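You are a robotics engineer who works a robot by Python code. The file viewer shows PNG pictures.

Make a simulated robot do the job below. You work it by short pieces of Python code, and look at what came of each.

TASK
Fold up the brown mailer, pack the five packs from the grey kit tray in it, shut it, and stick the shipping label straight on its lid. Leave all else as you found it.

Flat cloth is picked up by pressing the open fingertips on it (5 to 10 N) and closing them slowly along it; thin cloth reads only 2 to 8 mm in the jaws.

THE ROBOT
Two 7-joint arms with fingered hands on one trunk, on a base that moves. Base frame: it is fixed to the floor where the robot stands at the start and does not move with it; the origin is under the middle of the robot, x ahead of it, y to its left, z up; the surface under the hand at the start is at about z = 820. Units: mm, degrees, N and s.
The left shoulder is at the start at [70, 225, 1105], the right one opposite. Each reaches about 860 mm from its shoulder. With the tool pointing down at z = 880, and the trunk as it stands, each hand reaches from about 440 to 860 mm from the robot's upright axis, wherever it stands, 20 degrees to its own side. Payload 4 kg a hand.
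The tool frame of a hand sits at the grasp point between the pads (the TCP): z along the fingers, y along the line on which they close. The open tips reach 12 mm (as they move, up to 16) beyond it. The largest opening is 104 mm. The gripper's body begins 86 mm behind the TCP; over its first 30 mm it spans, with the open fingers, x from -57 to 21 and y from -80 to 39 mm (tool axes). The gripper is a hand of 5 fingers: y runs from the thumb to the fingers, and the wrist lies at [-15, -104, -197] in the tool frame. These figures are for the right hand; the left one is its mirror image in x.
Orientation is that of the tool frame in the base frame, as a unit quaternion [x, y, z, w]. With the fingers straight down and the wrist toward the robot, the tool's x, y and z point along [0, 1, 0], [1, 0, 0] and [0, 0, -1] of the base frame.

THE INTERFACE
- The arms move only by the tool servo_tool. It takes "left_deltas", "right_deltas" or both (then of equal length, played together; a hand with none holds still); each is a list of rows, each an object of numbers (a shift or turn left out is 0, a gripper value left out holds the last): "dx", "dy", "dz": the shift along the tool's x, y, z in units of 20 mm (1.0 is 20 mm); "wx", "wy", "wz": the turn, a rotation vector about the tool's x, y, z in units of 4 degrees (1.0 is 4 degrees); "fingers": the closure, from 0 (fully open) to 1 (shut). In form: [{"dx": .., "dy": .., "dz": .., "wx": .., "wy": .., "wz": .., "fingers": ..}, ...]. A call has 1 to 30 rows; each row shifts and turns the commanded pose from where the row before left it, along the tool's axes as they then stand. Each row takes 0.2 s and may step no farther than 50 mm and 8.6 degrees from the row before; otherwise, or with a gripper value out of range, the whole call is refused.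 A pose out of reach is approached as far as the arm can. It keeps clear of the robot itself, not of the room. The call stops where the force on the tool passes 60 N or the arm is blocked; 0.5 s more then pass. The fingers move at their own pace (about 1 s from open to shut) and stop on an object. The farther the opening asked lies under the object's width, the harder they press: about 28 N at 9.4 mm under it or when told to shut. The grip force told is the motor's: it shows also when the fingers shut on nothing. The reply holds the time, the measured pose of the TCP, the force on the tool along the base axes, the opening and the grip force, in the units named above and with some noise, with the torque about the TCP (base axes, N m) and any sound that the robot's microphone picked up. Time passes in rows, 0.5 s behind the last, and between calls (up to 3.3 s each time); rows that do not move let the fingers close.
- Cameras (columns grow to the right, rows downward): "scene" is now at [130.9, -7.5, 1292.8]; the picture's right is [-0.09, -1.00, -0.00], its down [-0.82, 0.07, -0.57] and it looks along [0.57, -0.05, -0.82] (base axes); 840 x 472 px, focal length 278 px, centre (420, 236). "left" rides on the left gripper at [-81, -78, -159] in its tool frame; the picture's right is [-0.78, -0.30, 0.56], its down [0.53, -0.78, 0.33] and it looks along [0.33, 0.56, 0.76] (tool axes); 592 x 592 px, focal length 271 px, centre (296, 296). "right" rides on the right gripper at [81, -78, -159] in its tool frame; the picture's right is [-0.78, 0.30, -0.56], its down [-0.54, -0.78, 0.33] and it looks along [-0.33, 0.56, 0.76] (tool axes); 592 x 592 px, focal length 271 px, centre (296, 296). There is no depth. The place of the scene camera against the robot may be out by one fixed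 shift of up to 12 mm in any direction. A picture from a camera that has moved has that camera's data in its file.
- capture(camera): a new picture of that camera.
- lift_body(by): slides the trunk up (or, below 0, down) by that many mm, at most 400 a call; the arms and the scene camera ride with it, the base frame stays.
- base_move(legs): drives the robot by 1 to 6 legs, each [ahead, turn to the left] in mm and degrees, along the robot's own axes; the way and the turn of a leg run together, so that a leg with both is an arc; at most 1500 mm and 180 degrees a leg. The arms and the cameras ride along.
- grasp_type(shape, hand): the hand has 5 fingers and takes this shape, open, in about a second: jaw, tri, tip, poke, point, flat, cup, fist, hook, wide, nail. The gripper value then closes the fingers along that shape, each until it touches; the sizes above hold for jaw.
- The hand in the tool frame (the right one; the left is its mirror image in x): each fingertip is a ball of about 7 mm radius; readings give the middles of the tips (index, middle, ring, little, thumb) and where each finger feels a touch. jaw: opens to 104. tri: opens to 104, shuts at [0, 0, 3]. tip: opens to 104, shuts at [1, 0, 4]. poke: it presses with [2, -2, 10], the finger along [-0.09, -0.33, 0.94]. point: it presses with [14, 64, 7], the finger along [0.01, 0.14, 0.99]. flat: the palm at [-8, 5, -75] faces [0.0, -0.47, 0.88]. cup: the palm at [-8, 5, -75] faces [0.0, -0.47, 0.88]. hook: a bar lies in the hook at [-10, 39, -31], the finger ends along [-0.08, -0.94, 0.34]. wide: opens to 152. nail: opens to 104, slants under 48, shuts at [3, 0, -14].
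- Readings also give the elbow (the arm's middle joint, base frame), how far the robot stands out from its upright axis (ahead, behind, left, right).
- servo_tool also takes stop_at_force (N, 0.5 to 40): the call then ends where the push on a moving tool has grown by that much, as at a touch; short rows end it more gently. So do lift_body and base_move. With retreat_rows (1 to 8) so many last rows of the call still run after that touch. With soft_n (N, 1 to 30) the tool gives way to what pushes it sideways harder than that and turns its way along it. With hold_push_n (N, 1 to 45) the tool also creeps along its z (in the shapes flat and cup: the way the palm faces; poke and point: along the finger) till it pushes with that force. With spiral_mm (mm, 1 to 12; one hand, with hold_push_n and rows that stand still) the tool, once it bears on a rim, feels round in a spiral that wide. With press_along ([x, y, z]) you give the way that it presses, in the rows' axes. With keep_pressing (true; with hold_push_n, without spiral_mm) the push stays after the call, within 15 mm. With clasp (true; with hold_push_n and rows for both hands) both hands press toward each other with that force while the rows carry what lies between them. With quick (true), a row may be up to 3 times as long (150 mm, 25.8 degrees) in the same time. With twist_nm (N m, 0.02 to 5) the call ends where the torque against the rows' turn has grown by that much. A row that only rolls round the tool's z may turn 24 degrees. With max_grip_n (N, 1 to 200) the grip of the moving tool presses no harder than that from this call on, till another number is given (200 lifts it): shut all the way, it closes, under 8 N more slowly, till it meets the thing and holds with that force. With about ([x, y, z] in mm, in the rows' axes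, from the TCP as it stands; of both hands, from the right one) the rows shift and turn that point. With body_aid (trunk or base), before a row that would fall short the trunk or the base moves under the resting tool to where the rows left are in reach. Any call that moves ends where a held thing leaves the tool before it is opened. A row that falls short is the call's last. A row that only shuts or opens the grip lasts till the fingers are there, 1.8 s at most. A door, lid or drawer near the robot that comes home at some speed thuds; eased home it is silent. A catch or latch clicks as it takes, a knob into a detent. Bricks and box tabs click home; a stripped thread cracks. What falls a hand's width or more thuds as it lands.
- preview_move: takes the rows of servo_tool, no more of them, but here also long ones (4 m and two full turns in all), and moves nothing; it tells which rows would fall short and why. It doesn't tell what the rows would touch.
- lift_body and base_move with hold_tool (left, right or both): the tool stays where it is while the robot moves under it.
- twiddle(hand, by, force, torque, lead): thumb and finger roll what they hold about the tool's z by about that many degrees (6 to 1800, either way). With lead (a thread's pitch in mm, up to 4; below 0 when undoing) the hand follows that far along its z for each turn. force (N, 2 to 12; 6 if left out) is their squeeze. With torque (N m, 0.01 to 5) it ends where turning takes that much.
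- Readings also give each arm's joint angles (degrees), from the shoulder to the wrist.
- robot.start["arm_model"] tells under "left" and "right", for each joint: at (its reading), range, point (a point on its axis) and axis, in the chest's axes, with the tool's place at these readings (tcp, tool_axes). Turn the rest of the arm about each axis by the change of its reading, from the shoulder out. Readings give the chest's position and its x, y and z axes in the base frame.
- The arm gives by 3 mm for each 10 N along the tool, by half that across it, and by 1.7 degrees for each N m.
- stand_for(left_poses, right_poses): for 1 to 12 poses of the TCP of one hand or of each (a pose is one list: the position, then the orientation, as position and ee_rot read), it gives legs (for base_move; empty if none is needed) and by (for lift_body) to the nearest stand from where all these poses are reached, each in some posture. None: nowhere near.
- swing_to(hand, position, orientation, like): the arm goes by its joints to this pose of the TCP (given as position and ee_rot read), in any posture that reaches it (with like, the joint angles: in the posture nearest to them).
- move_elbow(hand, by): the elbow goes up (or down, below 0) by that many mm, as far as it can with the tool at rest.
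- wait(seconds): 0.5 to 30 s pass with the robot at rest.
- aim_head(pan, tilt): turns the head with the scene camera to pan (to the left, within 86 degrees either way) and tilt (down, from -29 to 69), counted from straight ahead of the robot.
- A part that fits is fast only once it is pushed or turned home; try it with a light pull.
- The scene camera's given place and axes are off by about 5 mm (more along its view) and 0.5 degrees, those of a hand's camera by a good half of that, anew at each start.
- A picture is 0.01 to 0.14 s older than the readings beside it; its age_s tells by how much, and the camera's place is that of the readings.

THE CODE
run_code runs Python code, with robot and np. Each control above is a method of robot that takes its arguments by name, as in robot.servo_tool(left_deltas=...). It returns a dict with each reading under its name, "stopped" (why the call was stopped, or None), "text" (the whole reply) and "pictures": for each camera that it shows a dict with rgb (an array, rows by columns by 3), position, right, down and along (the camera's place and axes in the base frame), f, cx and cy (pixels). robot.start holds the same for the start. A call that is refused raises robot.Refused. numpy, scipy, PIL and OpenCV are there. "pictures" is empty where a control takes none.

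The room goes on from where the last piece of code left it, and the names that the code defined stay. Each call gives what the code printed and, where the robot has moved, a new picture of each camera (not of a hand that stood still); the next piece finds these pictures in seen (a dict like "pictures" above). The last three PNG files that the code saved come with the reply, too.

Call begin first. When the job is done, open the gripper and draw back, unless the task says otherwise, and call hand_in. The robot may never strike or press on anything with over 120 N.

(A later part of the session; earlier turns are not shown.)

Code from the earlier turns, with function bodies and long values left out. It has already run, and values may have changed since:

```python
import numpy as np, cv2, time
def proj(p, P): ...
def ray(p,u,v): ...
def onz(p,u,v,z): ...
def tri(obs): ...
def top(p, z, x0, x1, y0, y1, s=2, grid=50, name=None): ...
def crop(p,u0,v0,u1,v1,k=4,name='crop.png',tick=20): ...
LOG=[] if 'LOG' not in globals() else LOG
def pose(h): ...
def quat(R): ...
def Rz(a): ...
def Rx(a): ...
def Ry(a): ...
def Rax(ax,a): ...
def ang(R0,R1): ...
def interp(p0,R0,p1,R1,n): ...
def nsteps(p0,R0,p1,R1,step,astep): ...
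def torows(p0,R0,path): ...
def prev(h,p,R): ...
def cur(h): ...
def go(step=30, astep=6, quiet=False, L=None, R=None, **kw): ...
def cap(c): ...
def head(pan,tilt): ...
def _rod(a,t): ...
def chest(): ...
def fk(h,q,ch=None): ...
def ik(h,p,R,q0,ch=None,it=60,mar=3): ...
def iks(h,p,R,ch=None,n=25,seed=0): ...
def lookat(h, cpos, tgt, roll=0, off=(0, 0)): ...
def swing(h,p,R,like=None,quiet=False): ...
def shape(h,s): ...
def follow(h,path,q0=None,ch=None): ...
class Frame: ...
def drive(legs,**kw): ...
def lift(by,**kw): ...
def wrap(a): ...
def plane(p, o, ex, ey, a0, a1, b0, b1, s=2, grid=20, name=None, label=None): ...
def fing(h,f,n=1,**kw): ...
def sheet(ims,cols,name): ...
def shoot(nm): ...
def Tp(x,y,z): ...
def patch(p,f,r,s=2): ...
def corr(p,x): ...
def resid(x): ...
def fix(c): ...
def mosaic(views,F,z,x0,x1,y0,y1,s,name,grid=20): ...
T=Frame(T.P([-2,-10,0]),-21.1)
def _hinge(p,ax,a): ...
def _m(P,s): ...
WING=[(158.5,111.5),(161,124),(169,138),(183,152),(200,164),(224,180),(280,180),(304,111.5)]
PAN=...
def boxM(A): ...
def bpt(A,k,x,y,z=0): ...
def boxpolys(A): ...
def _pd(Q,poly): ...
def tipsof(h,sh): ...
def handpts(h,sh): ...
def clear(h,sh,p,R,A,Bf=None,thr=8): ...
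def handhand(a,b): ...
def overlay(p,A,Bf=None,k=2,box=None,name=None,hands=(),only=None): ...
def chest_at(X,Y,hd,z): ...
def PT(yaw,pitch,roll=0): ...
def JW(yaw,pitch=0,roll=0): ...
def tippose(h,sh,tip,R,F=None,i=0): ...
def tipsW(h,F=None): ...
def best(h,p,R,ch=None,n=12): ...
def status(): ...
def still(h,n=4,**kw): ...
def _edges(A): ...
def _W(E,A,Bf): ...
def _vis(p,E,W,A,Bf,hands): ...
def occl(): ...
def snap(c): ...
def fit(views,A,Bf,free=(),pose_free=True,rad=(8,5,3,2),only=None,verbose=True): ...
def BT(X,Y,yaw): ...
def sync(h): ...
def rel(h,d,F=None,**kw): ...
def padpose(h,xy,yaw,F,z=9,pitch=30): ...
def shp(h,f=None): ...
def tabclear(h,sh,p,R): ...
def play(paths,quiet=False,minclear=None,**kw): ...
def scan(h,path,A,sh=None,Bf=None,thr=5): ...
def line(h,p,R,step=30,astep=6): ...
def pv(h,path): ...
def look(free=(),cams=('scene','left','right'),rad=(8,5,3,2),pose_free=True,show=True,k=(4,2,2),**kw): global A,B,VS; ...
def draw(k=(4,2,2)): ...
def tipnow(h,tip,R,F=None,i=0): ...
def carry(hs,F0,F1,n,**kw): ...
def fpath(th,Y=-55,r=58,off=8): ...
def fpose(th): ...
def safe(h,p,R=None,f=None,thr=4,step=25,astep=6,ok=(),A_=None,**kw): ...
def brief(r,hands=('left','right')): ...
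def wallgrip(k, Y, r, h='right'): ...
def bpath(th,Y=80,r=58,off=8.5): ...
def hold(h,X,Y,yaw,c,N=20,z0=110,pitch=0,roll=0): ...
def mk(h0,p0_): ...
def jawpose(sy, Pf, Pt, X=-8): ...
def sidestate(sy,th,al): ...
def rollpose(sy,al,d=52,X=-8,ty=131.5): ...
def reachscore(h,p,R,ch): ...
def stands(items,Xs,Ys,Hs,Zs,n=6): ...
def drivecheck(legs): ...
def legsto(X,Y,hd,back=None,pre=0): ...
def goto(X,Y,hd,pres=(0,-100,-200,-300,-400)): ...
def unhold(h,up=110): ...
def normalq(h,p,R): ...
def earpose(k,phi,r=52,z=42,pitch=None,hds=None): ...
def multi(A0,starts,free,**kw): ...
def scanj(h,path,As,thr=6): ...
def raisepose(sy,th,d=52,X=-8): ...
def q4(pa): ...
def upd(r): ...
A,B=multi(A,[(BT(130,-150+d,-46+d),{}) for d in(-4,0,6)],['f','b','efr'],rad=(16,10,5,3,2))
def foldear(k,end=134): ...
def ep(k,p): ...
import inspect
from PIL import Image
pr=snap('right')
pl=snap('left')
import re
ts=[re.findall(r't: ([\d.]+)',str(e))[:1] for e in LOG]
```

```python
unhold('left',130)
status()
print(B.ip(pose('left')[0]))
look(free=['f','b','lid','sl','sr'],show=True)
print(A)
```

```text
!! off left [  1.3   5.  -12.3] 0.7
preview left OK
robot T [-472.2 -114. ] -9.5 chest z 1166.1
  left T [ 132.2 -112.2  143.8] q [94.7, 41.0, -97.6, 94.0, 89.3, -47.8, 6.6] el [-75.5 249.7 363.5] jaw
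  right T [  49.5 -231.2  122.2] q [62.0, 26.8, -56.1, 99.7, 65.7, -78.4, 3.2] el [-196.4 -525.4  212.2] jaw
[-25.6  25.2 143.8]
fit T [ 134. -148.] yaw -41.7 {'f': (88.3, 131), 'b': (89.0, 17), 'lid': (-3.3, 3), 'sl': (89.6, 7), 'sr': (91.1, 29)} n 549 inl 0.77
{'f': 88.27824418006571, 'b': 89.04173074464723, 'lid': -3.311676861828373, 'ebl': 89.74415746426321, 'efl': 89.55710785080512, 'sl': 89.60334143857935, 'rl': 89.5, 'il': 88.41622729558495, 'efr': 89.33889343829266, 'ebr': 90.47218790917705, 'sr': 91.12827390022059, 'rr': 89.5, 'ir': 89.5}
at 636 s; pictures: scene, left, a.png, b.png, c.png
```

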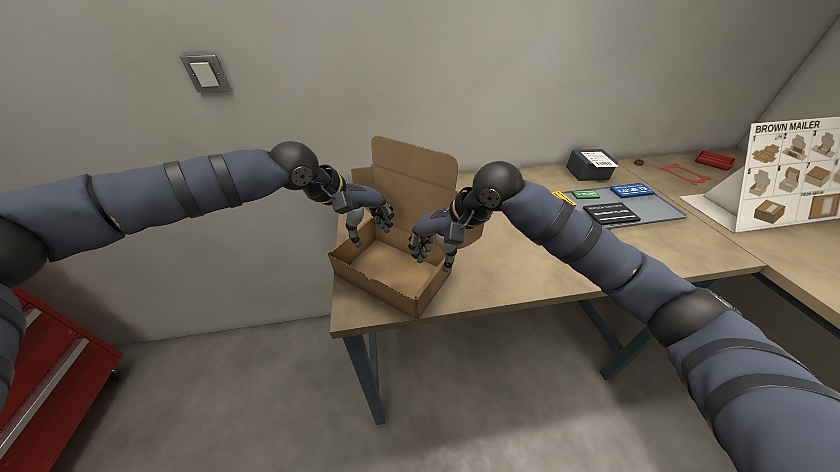

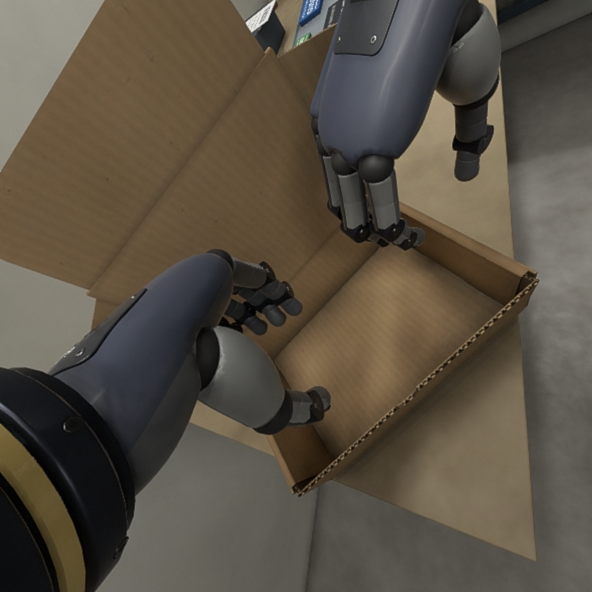

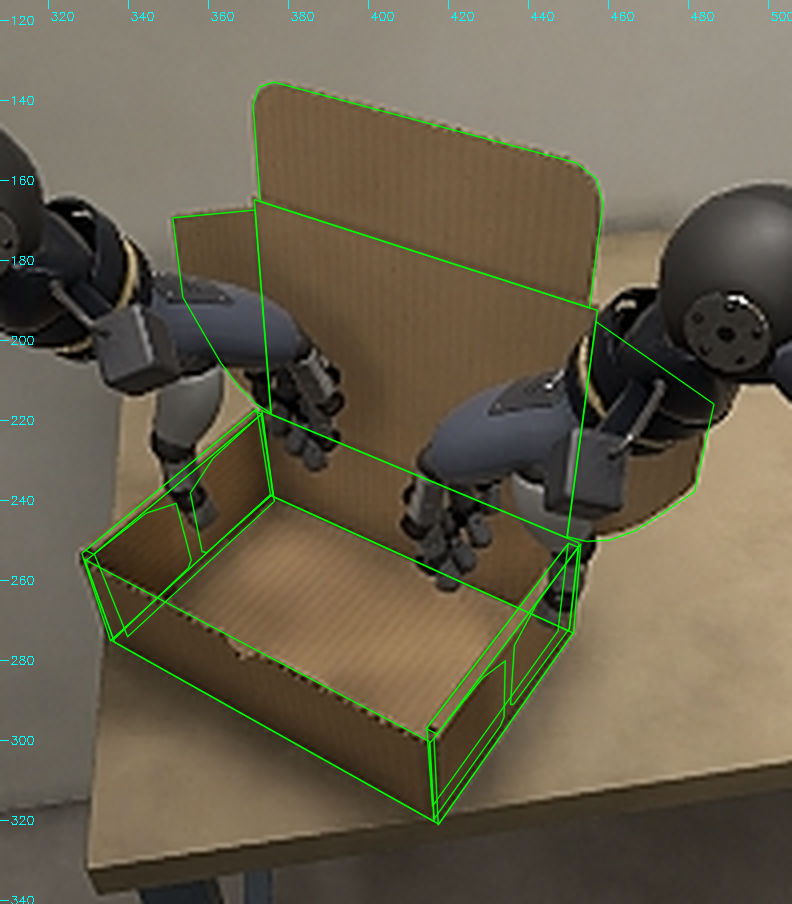

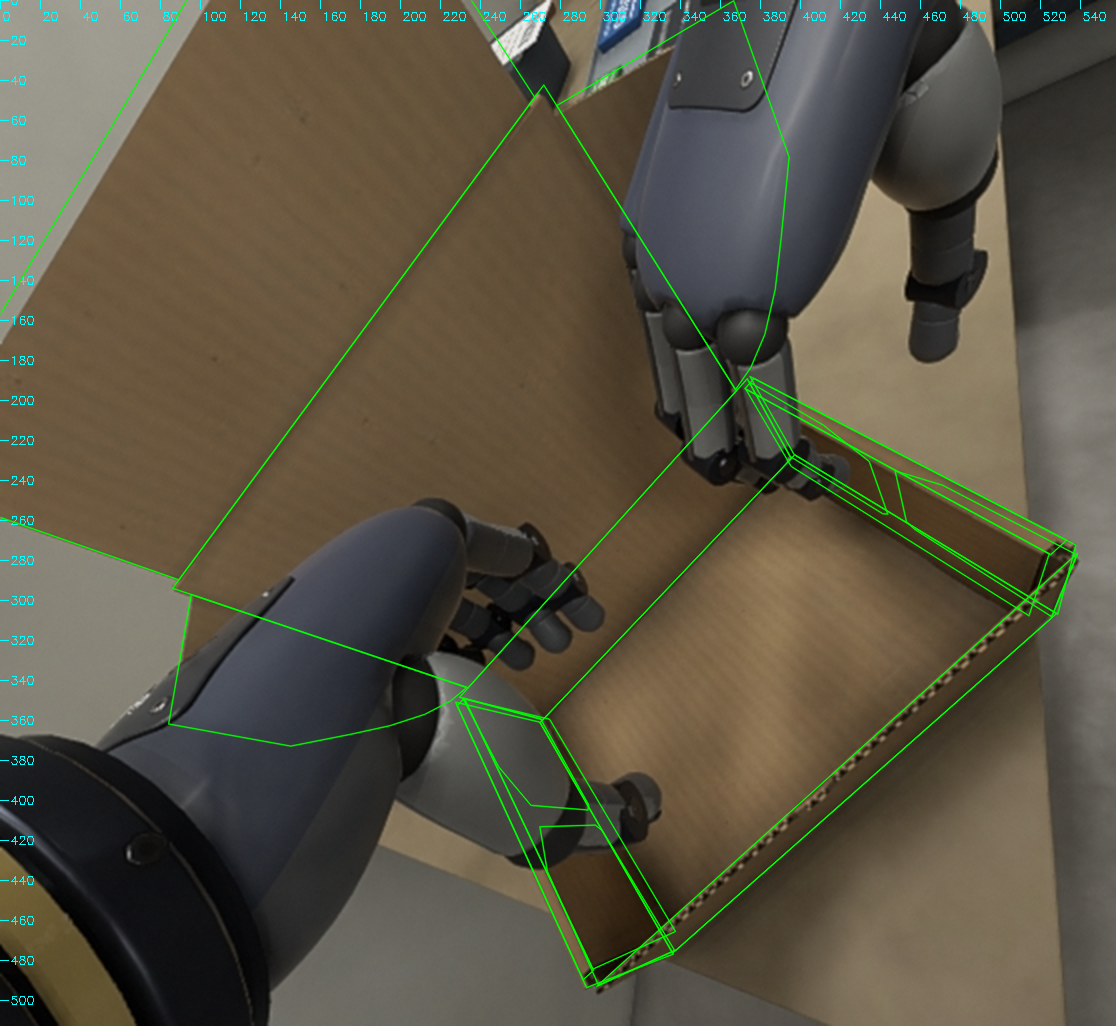

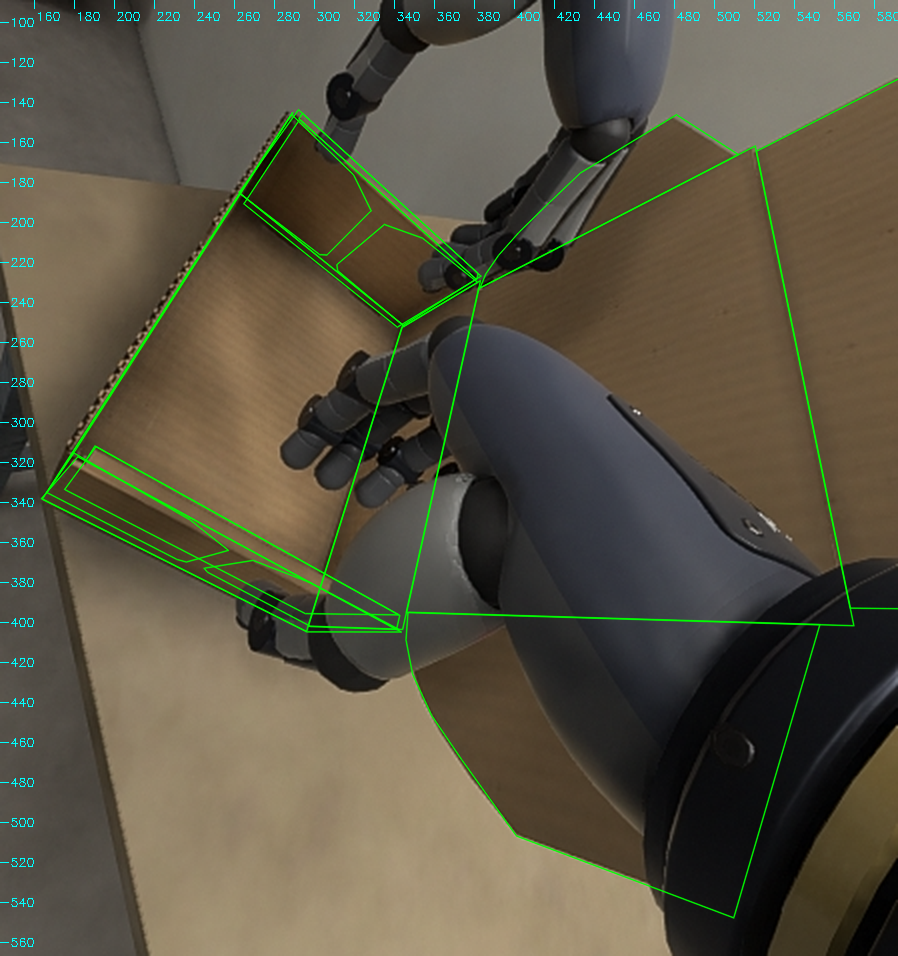

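```python
import types
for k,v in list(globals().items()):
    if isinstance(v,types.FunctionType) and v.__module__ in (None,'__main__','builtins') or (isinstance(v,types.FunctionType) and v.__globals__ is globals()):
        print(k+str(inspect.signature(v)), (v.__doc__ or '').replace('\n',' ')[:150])
print(WING)
print(PAN['tuck'] if 'tuck' in PAN else PAN.keys())
print(PAN['lid'])
```

```text
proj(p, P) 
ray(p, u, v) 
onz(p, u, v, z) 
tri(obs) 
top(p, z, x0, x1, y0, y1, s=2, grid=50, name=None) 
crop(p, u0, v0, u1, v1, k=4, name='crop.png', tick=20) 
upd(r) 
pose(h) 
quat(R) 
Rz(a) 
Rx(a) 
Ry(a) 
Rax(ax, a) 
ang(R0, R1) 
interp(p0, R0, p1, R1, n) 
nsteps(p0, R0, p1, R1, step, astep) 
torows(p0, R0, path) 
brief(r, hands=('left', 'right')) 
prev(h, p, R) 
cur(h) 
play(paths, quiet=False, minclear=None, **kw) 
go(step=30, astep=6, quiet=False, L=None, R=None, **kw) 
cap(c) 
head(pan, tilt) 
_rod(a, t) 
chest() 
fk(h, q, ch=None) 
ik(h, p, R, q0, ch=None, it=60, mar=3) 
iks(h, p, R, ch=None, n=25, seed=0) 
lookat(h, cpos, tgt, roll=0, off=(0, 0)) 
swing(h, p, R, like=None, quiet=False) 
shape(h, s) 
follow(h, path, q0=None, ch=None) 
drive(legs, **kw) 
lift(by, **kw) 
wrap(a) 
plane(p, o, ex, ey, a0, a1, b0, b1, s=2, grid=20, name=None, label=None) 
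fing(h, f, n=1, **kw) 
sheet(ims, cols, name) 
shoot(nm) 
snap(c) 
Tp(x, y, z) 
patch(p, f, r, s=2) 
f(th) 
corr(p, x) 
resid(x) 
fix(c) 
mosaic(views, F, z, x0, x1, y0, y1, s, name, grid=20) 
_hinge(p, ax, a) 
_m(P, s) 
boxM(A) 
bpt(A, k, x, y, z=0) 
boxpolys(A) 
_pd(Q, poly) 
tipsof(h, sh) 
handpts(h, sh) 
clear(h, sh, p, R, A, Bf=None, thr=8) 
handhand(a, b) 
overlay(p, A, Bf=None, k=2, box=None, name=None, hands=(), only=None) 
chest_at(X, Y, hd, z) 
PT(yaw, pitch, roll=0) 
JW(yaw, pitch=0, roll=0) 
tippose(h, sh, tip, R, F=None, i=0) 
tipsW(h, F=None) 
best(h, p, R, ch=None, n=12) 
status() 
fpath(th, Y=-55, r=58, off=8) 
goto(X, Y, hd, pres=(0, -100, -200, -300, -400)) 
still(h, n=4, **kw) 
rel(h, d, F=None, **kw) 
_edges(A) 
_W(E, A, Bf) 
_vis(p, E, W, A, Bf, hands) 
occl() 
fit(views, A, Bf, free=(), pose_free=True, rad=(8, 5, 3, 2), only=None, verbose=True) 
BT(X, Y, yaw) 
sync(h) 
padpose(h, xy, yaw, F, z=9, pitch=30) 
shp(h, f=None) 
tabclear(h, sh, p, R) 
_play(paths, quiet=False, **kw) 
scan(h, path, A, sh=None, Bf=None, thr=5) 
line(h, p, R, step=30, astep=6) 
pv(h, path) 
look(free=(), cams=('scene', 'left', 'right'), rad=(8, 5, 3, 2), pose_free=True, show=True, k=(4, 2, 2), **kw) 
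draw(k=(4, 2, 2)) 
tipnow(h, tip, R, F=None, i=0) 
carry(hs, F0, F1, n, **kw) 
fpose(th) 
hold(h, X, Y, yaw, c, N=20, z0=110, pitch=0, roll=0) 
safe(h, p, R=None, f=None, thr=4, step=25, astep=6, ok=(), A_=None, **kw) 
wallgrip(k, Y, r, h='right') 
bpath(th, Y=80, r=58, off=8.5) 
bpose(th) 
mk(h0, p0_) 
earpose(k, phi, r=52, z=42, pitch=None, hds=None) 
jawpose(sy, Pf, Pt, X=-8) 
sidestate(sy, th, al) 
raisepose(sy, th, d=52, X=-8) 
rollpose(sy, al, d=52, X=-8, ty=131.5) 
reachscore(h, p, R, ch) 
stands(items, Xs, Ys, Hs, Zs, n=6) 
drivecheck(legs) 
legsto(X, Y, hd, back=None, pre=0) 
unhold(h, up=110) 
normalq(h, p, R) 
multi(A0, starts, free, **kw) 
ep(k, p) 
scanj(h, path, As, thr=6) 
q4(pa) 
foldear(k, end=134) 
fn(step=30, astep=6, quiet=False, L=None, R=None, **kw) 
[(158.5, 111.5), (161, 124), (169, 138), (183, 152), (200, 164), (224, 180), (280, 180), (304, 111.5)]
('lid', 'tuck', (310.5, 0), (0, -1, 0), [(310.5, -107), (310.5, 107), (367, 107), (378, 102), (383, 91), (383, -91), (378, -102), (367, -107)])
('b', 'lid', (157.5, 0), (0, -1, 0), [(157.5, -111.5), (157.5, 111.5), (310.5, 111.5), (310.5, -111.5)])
at 636 s; pictures: none, as the robot has not moved
```

```python
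A['b']=87; A['lid']=-1; A['sl']=90; A['sr']=90
g=wallgrip('f',20,50,'left'); print(B.ip(g[0]),B.iM(g[1]))
BN=BT(175,-390,0)
print([ (j['range']) for j in robot.start['arm_model']['left']['joints']] if 'joints' in robot.start['arm_model']['left'] else robot.start['arm_model']['left'].keys())
pl_,Rl_=B.ip(g[0]),B.iM(g[1])
items=[('left',g[0],g[1]),('left',BN.P(pl_),BN.M(Rl_))]
try:
    print(stands(items,[-470,-420,-380],[-200,-280,-360],[-10,0],[1165]))
except Exception as e: print('ERR',e)
```

```text
[-81.   20.   50.8] [[-0.  1.  0.]
 [ 1. -0. -0.]
 [ 0.  0. -1.]]
dict_keys(['at', 'range', 'point', 'axis', 'slides', 'tcp', 'tool_axes'])
(49, (-470, -360, 0, 1165), [66, 49])
(48, (-470, -280, 0, 1165), [60, 48])
(46, (-470, -360, -10, 1165), [57, 46])
(44, (-470, -200, -10, 1165), [47, 44])
(44, (-470, -280, -10, 1165), [49, 44])
(43, (-420, -200, 0, 1165), [43, 43])
[(49, (-470, -360, 0, 1165), [66, 49]), (48, (-470, -280, 0, 1165), [60, 48]), (46, (-470, -360, -10, 1165), [57, 46]), (44, (-470, -200, -10, 1165), [47, 44]), (44, (-470, -280, -10, 1165), [49, 44]), (43, (-420, -200, 0, 1165), [43, 43]), (43, (-420, -360, 0, 1165), [51, 43]), (42, (-420, -280, 0, 1165), [44, 42]), (39, (-420, -360, -10, 1165), [42, 39]), (37, (-380, -360, 0, 1165), [39, 37]), (34, (-470, -200, 0, 1165), [59, 34]), (33, (-420, -280, -10, 1165), [33, 38]), (32, (-380, -280, 0, 1165), [32, 38]), (31, (-420, -200, -10, 1165), [31, 38]), (30, (-380, -200, 0, 1165), [30, 40]), (30, (-380, -360, -10, 1165), [30, 31]), (21, (-380, -280, -10, 1165), [21, 33]), (18, (-380, -200, -10, 1165), [18, 34])]
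at 636 s; pictures: none, as the robot has not moved
```

```python
safe('right',T.P([-40,-400,190]),T.M(JW(10)),f=0.6)
safe('left',T.P([-10,20,190]),T.M(JW(-25)),f=0.6)
status()
goto(-470,-300,0)
status()
```

```text
preview right OK
t=639.2
  r T=[ -42.  -401.1  187.2] F=[-0.4 -0.4 -0.4] op=42.1 gf=0.2
preview left OK
t=641.3
  l T=[-10.2  19.2 188.9] F=[-0.2 -0.2  0.1] op=40.5 gf=0.1
robot T [-472.2 -114. ] -9.5 chest z 1163.4
  left T [-10.2  19.2 188.9] q [106.2, 70.5, -97.4, 137.2, 68.9, -68.8, 56.6] el [-195.   372.5  378. ] jaw
  right T [ -42.1 -400.9  187.2] q [56.0, 56.8, -40.2, 128.2, 63.6, -89.1, 37.9] el [-319.8 -643.5  244.4] jaw
Traceback (most recent call last):
  File "code97", line 4, in <module>
    goto(-470,-300,0)
    ~~~~^^^^^^^^^^^^^
RuntimeError: no safe drive {('left', 'wr'): ('ring2', 16)}
at 641 s; pictures: scene, right, left
```

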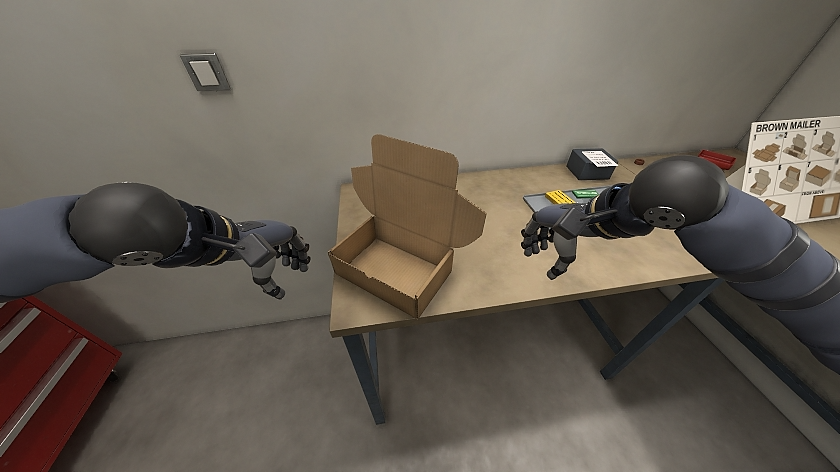

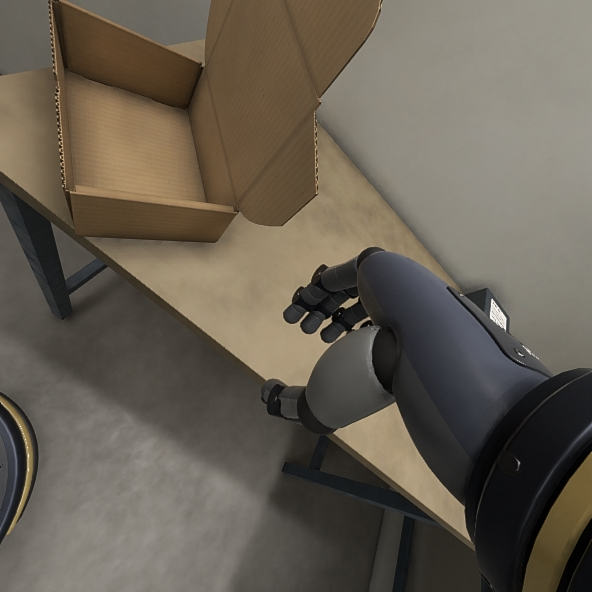

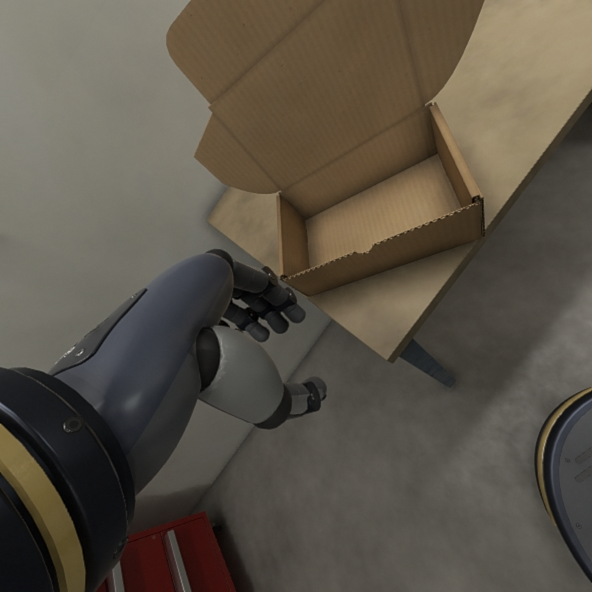

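```python
look(free=['f','b','lid'],show=False)
pr=snap('right'); pl=snap('left')
a=plane(B.cam(pr),np.array([0,114.7,0.]),np.array([1,0,0.]),np.array([0,0,1.]),-90,90,-15,95,s=5,grid=1000,name='a.png')
b=plane(B.cam(pl),np.array([0,-114.7,0.]),np.array([1,0,0.]),np.array([0,0,1.]),-90,90,-15,95,s=5,grid=1000,name='b.png')
crop(pr,40,0,260,160,5,'c.png')
g=wallgrip('f',20,50,'left')
pl_,Rl_=B.ip(g[0]),B.iM(g[1])
for BN in [BT(175,-390,0),BT(175,-340,0)]:
    print(best('left',BN.P(pl_),BN.M(Rl_)))
```

```text
fit T [ 133.2 -147.5] yaw -41.5 {'f': (87.9, 113), 'b': (86.8, 70), 'lid': (-0.7, 4)} n 783 inl 0.85
None
(8, [67, -5, -77, 73, -156, 90, -100], 'el', [-76, -1, 217])
at 641 s; pictures: a.png, b.png, c.png
```

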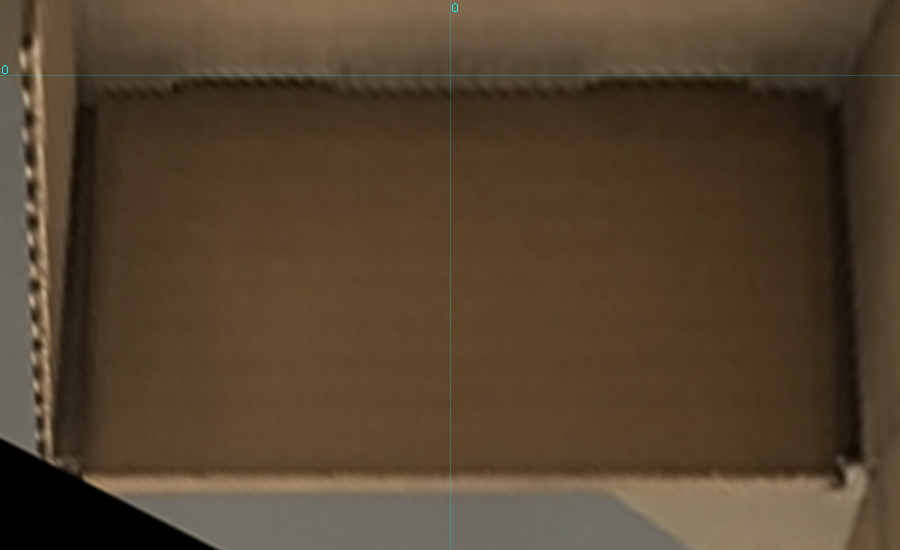

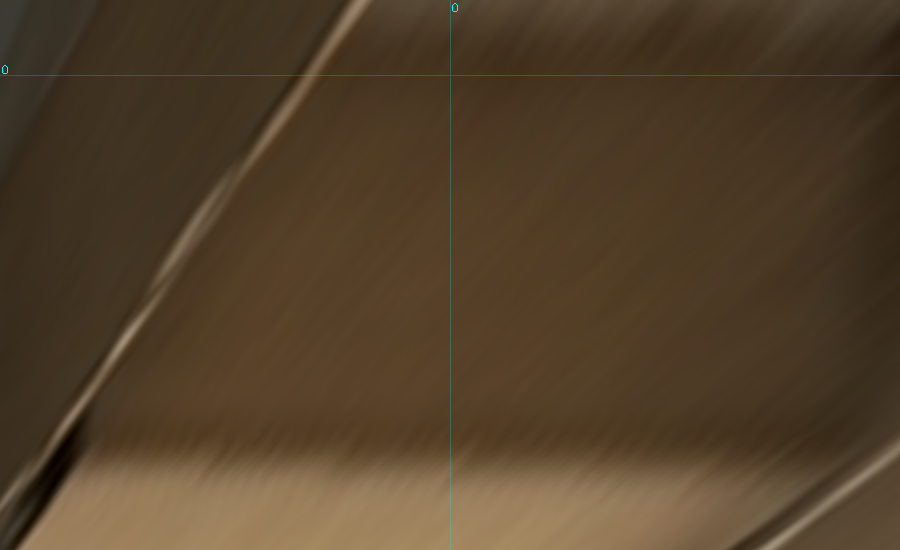

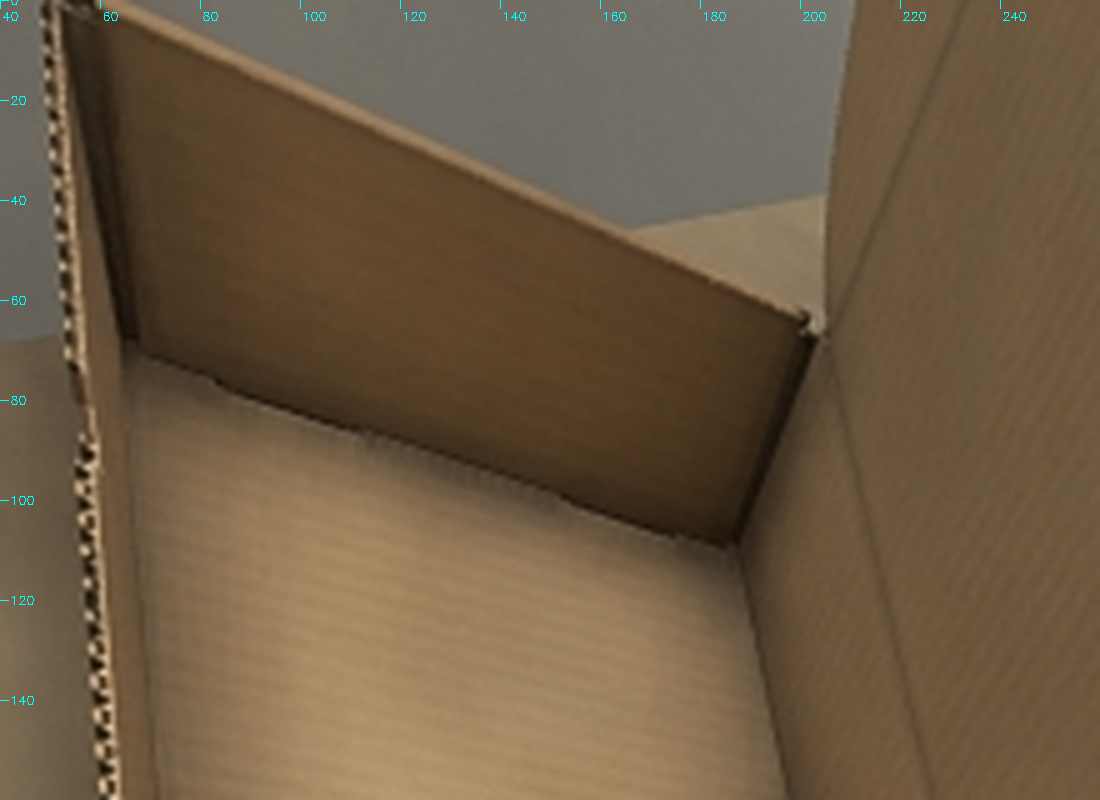

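```python
g=wallgrip('f',0,45,'left')
print(B.ip(g[0]))
safe('left',g[0]+np.array([0,0,90]),g[1],f=0.68)
safe('left',g[0],g[1],f=0.68,stop_at_force=6)
print(tipsW('left',B))
r=fing('left',1.0,3,max_grip_n=20)
print(tipsW('left',B))
```

```text
[-81.2   0.   45.8]
preview left OK
t=643.2
  l T=[ 72.9 -95.1 136.9] F=[0.5 0.2 0. ] op=34.7 gf=0.1
preview left OK
t=647.2
  l T=[ 71.8 -94.4  45.1] F=[0.1 0.4 1.1] op=34.7 gf=0.0
[[ -58.5   -6.7   42. ]
 [ -58.1   10.4   41.9]
 [ -56.5   27.6   45.5]
 [ -55.8   41.1   58.7]
 [-105.9   -0.6   41.5]]
t=649.5
  l T=[ 71.6 -94.6  45.3] F=[ 0.1 -0.1  0.1] op=0.0 gf=19.8
  left_touch: [[-3.0, -1.2, 3.7], [9.7, -2.3, 4.1], -, [44.1, -3.5, -12.3], [0.0, -5.1, 2.0]]
[[-78.5  -4.4  41.5]
 [-78.4  10.5  41.1]
 [-75.3  25.8  46.9]
 [-80.2  41.7  57.3]
 [-90.4  -0.5  42.9]]
at 650 s; pictures: scene, left
```

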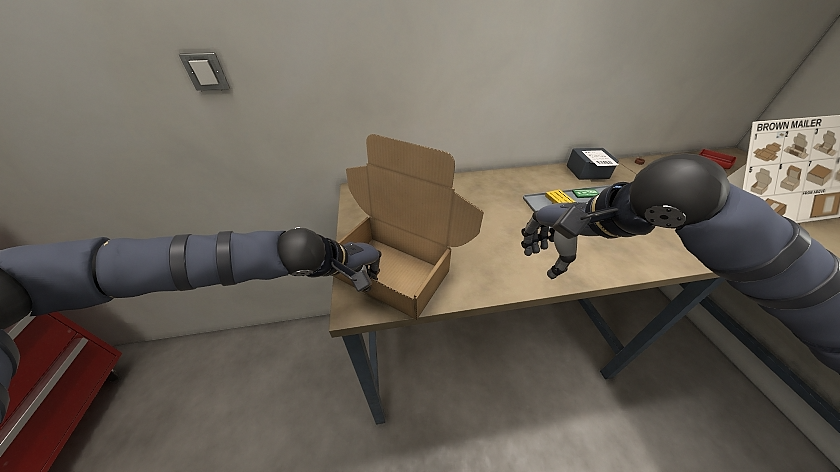

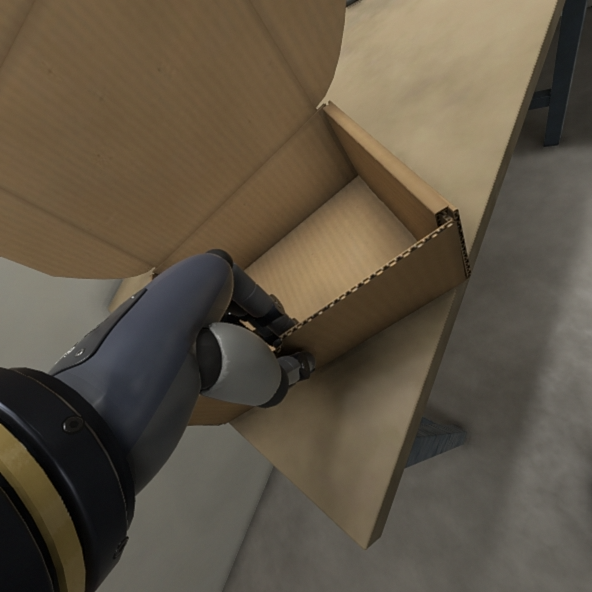

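```python
look(free=['f','b','lid'],show=True)
print(B.ip(pose('left')[0]))
```

```text
fit T [ 131.1 -141.2] yaw -39.8 {'f': (87.3, 65), 'b': (87.2, 43), 'lid': (-1.2, 3)} n 552 inl 0.87
[-75.6  -2.3  45.3]
at 650 s; pictures: a.png, b.png, c.png
```

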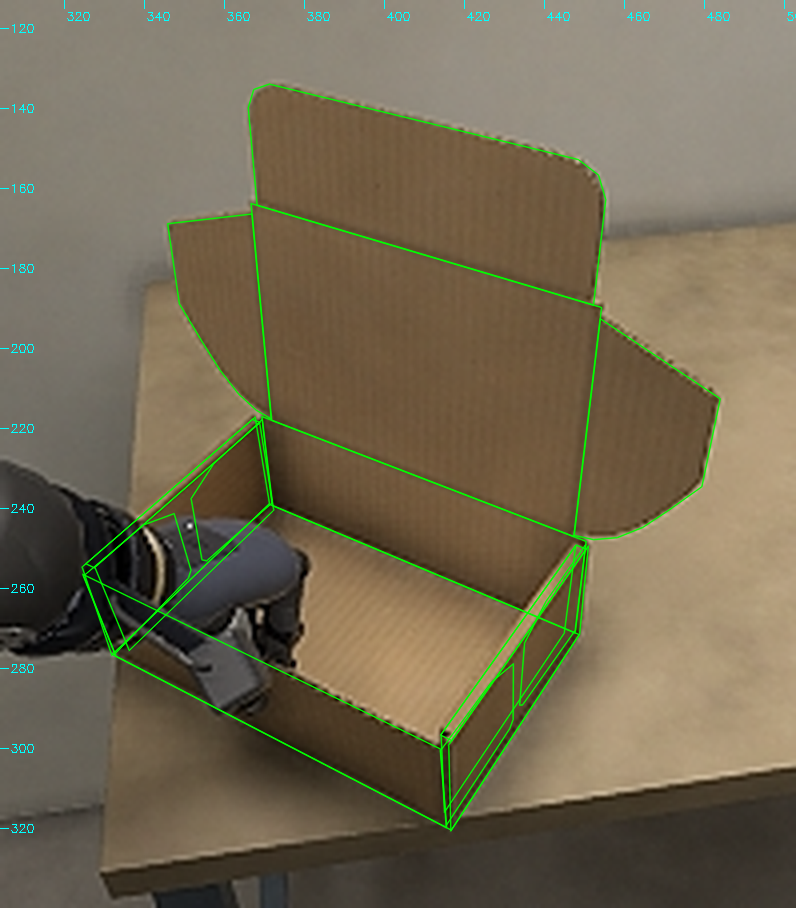

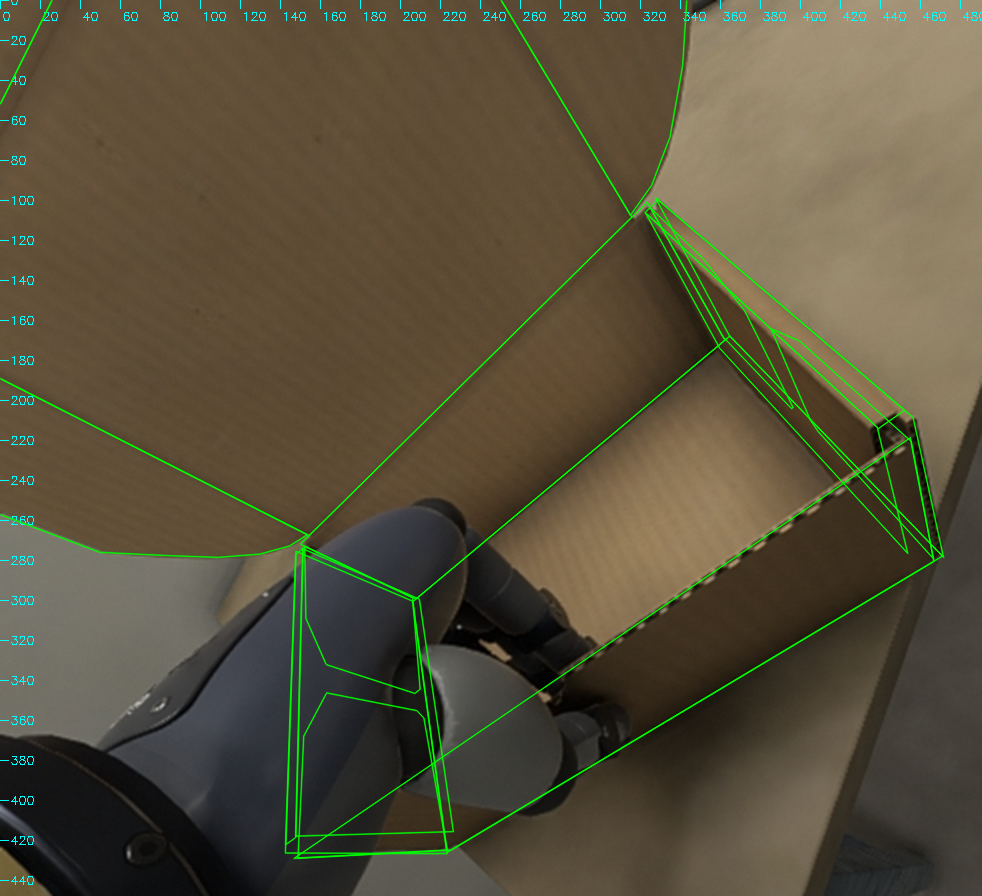

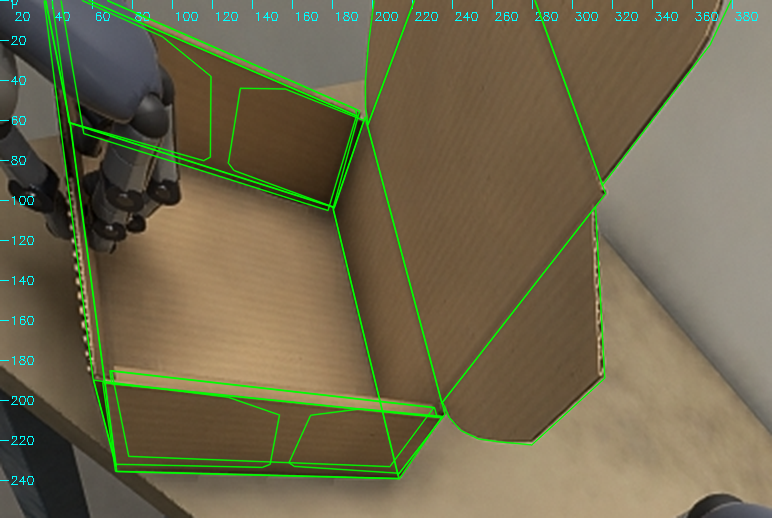

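```python
BN=BT(168,-215,0)
p,R=pose('left'); pl_,Rl_=B.ip(p),B.iM(R)
print(best('left',BN.P(pl_),BN.M(Rl_)))
pv('left',line('left',BN.P(pl_),BN.M(Rl_)))
r=carry(['left'],B,BN,20,stop_at_force=10)
B=BN
look(free=['f','b','lid'],show=True,rad=(14,8,5,3,2))
```

```text
(20, [105, 5, -127, 94, -121, 62, -68], 'el', [-46, 56, 412])
preview left OK
t=655.0
  l T=[  91.4 -218.8   47.6] F=[ 1.  -1.   0.4] op=0.0 gf=19.8
  left_touch: [[-7.6, -1.2, 4.1], [11.0, -1.2, 3.4], [27.8, -2.9, -0.6], [41.2, -4.6, -12.0], [-1.6, -3.9, 2.3]]
fit T [ 168.5 -212.5] yaw 2.2 {'f': (88.5, 82), 'b': (86.5, 18), 'lid': (-0.9, 3)} n 349 inl 0.85
at 655 s; pictures: scene, left, a.png, b.png, c.png
```

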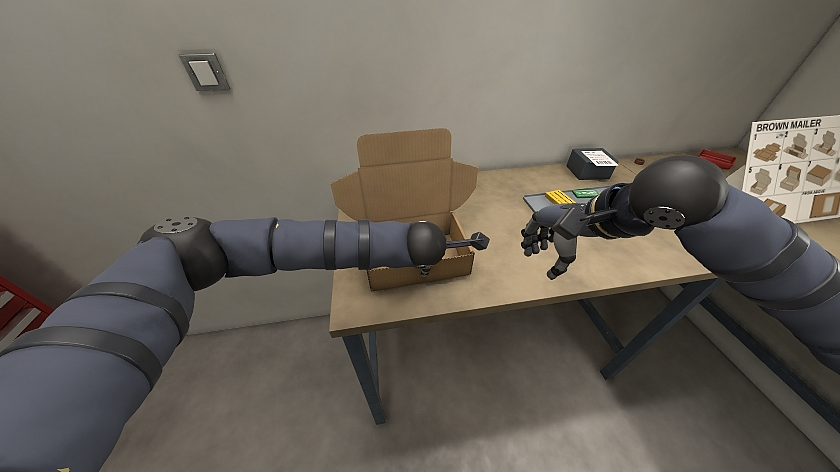

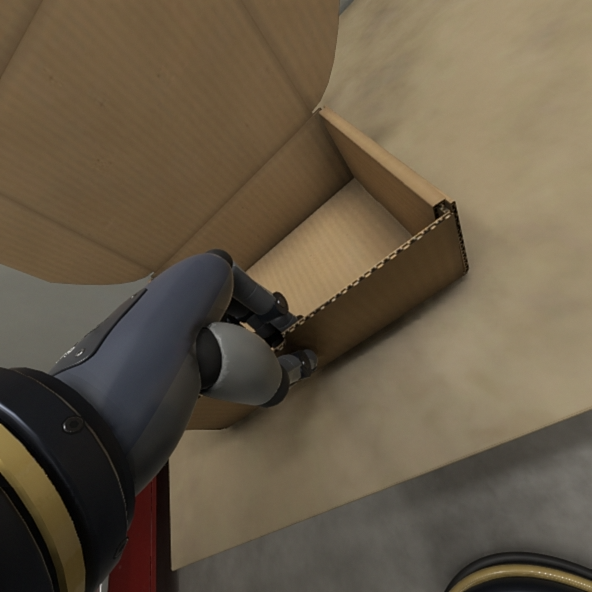

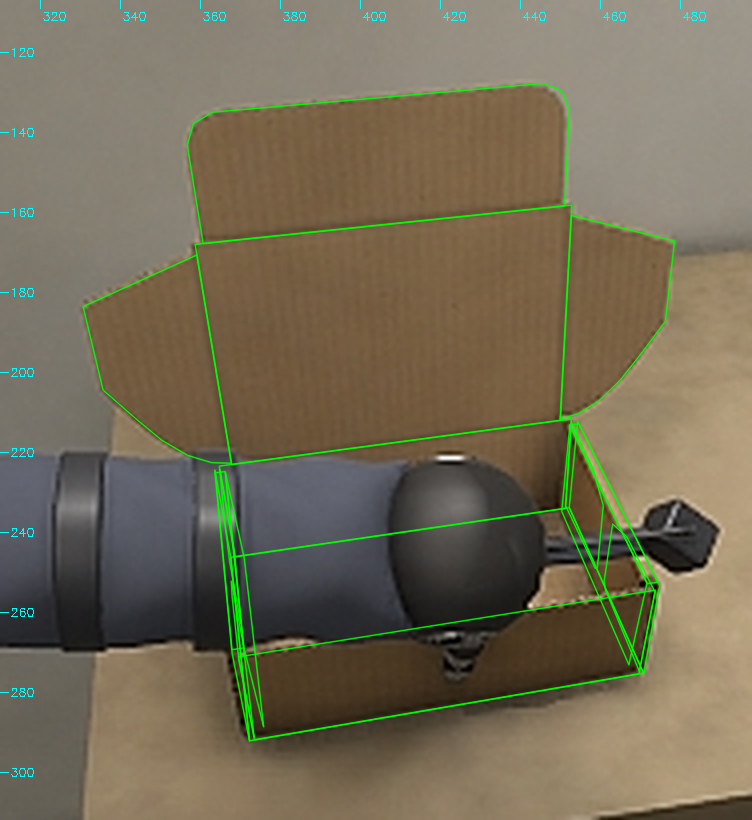

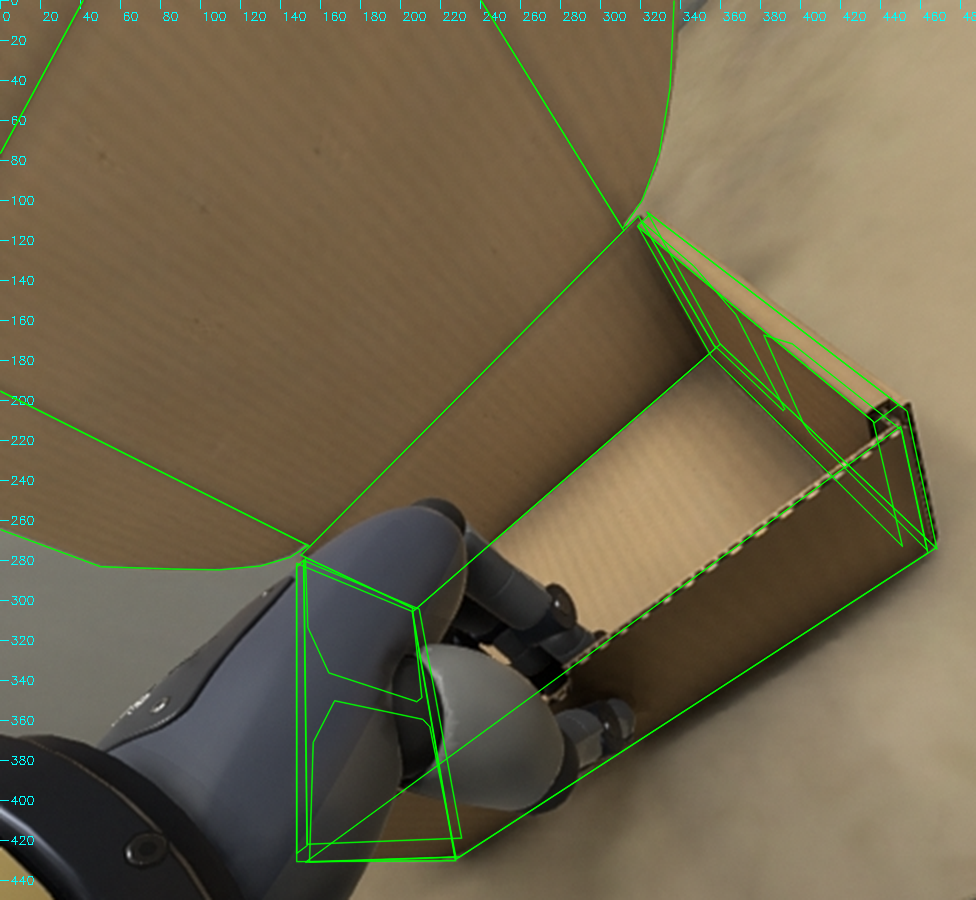

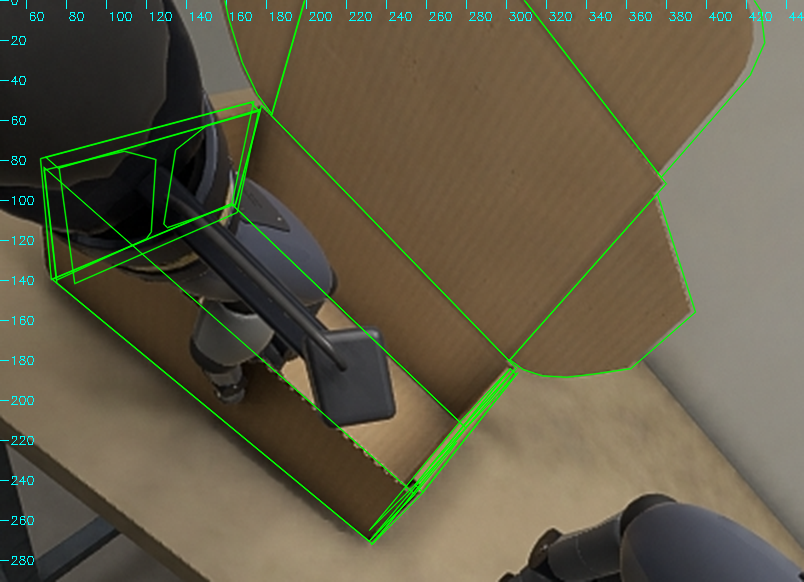

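```python
r=fing('left',0.68,2)
r=rel('left',[0,0,95],F=T,stop_at_force=6)
status()
safe('left',T.P([-20,-20,170]),T.M(JW(-25)),f=0.68)
status()
print(legsto(-420,-520,0))
try:
    goto(-420,-520,0,pres=(0,-100,-200,-300))
except Exception as e: print(e)
status()
```

```text
t=656.5
  l T=[  91.3 -218.8   47.3] F=[-0.2 -0.1 -0.2] op=31.9 gf=0.0
t=660.7
  l T=[  92.2 -215.4  139.6] F=[-0.1  1.   0.6] op=32.2 gf=0.1
robot T [-472.2 -114. ] -9.5 chest z 1161.6
  left T [  92.2 -215.4  139.6] q [90.2, 16.4, -91.5, 97.3, 50.6, -87.9, 90.2] el [-36.9 114.3 339.2] jaw
  right T [ -41.5 -401.3  187.4] q [56.6, 57.0, -40.5, 128.2, 63.9, -89.0, 38.1] el [-317.7 -641.8  244.6] jaw
preview left OK
t=663.2
  l T=[-19.4 -22.9 169.7] F=[-0.   0.1 -0.6] op=32.2 gf=0.0
robot T [-472.2 -114. ] -9.5 chest z 1160.7
  left T [-19.4 -22.9 169.7] q [93.4, 61.6, -87.3, 138.3, 61.8, -75.3, 65.4] el [-147.1  342.7  351.5] jaw
  right T [ -41.7 -400.9  187.7] q [56.5, 56.9, -40.3, 128.2, 63.9, -89.2, 38.0] el [-320.2 -644.1  249. ] jaw
[[0, np.float64(-73.1688575537971)], [np.float64(409.3574737019773), 0], [0, np.float64(82.66885755379712)]]
legs [[0.0, -73.0], [409.0, 0.0], [0.0, 83.0]]
drive None [-199.9, 206.6, -22.3]
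robot T [-431.1 -517.6] -1.2 chest z 1160.3
  left T [   4.9 -361.2  169.8] q [93.3, 61.5, -87.2, 138.3, 61.7, -75.6, 65.5] el [-173.3  -17.3  352.5] jaw
  right T [  34.9 -739.3  187.4] q [56.4, 56.9, -40.2, 128.3, 63.9, -89.2, 38.0] el [ -206.6 -1016.9   245.2] jaw
robot T [-431.1 -517.6] -1.2 chest z 1160.3
  left T [   4.9 -361.2  169.8] q [93.3, 61.5, -87.2, 138.3, 61.7, -75.6, 65.5] el [-173.3  -17.3  352.5] jaw
  right T [  34.9 -739.3  187.4] q [56.4, 56.9, -40.2, 128.3, 63.9, -89.2, 38.0] el [ -206.6 -1016.9   245.2] jaw
at 673 s; pictures: scene, right, left
```

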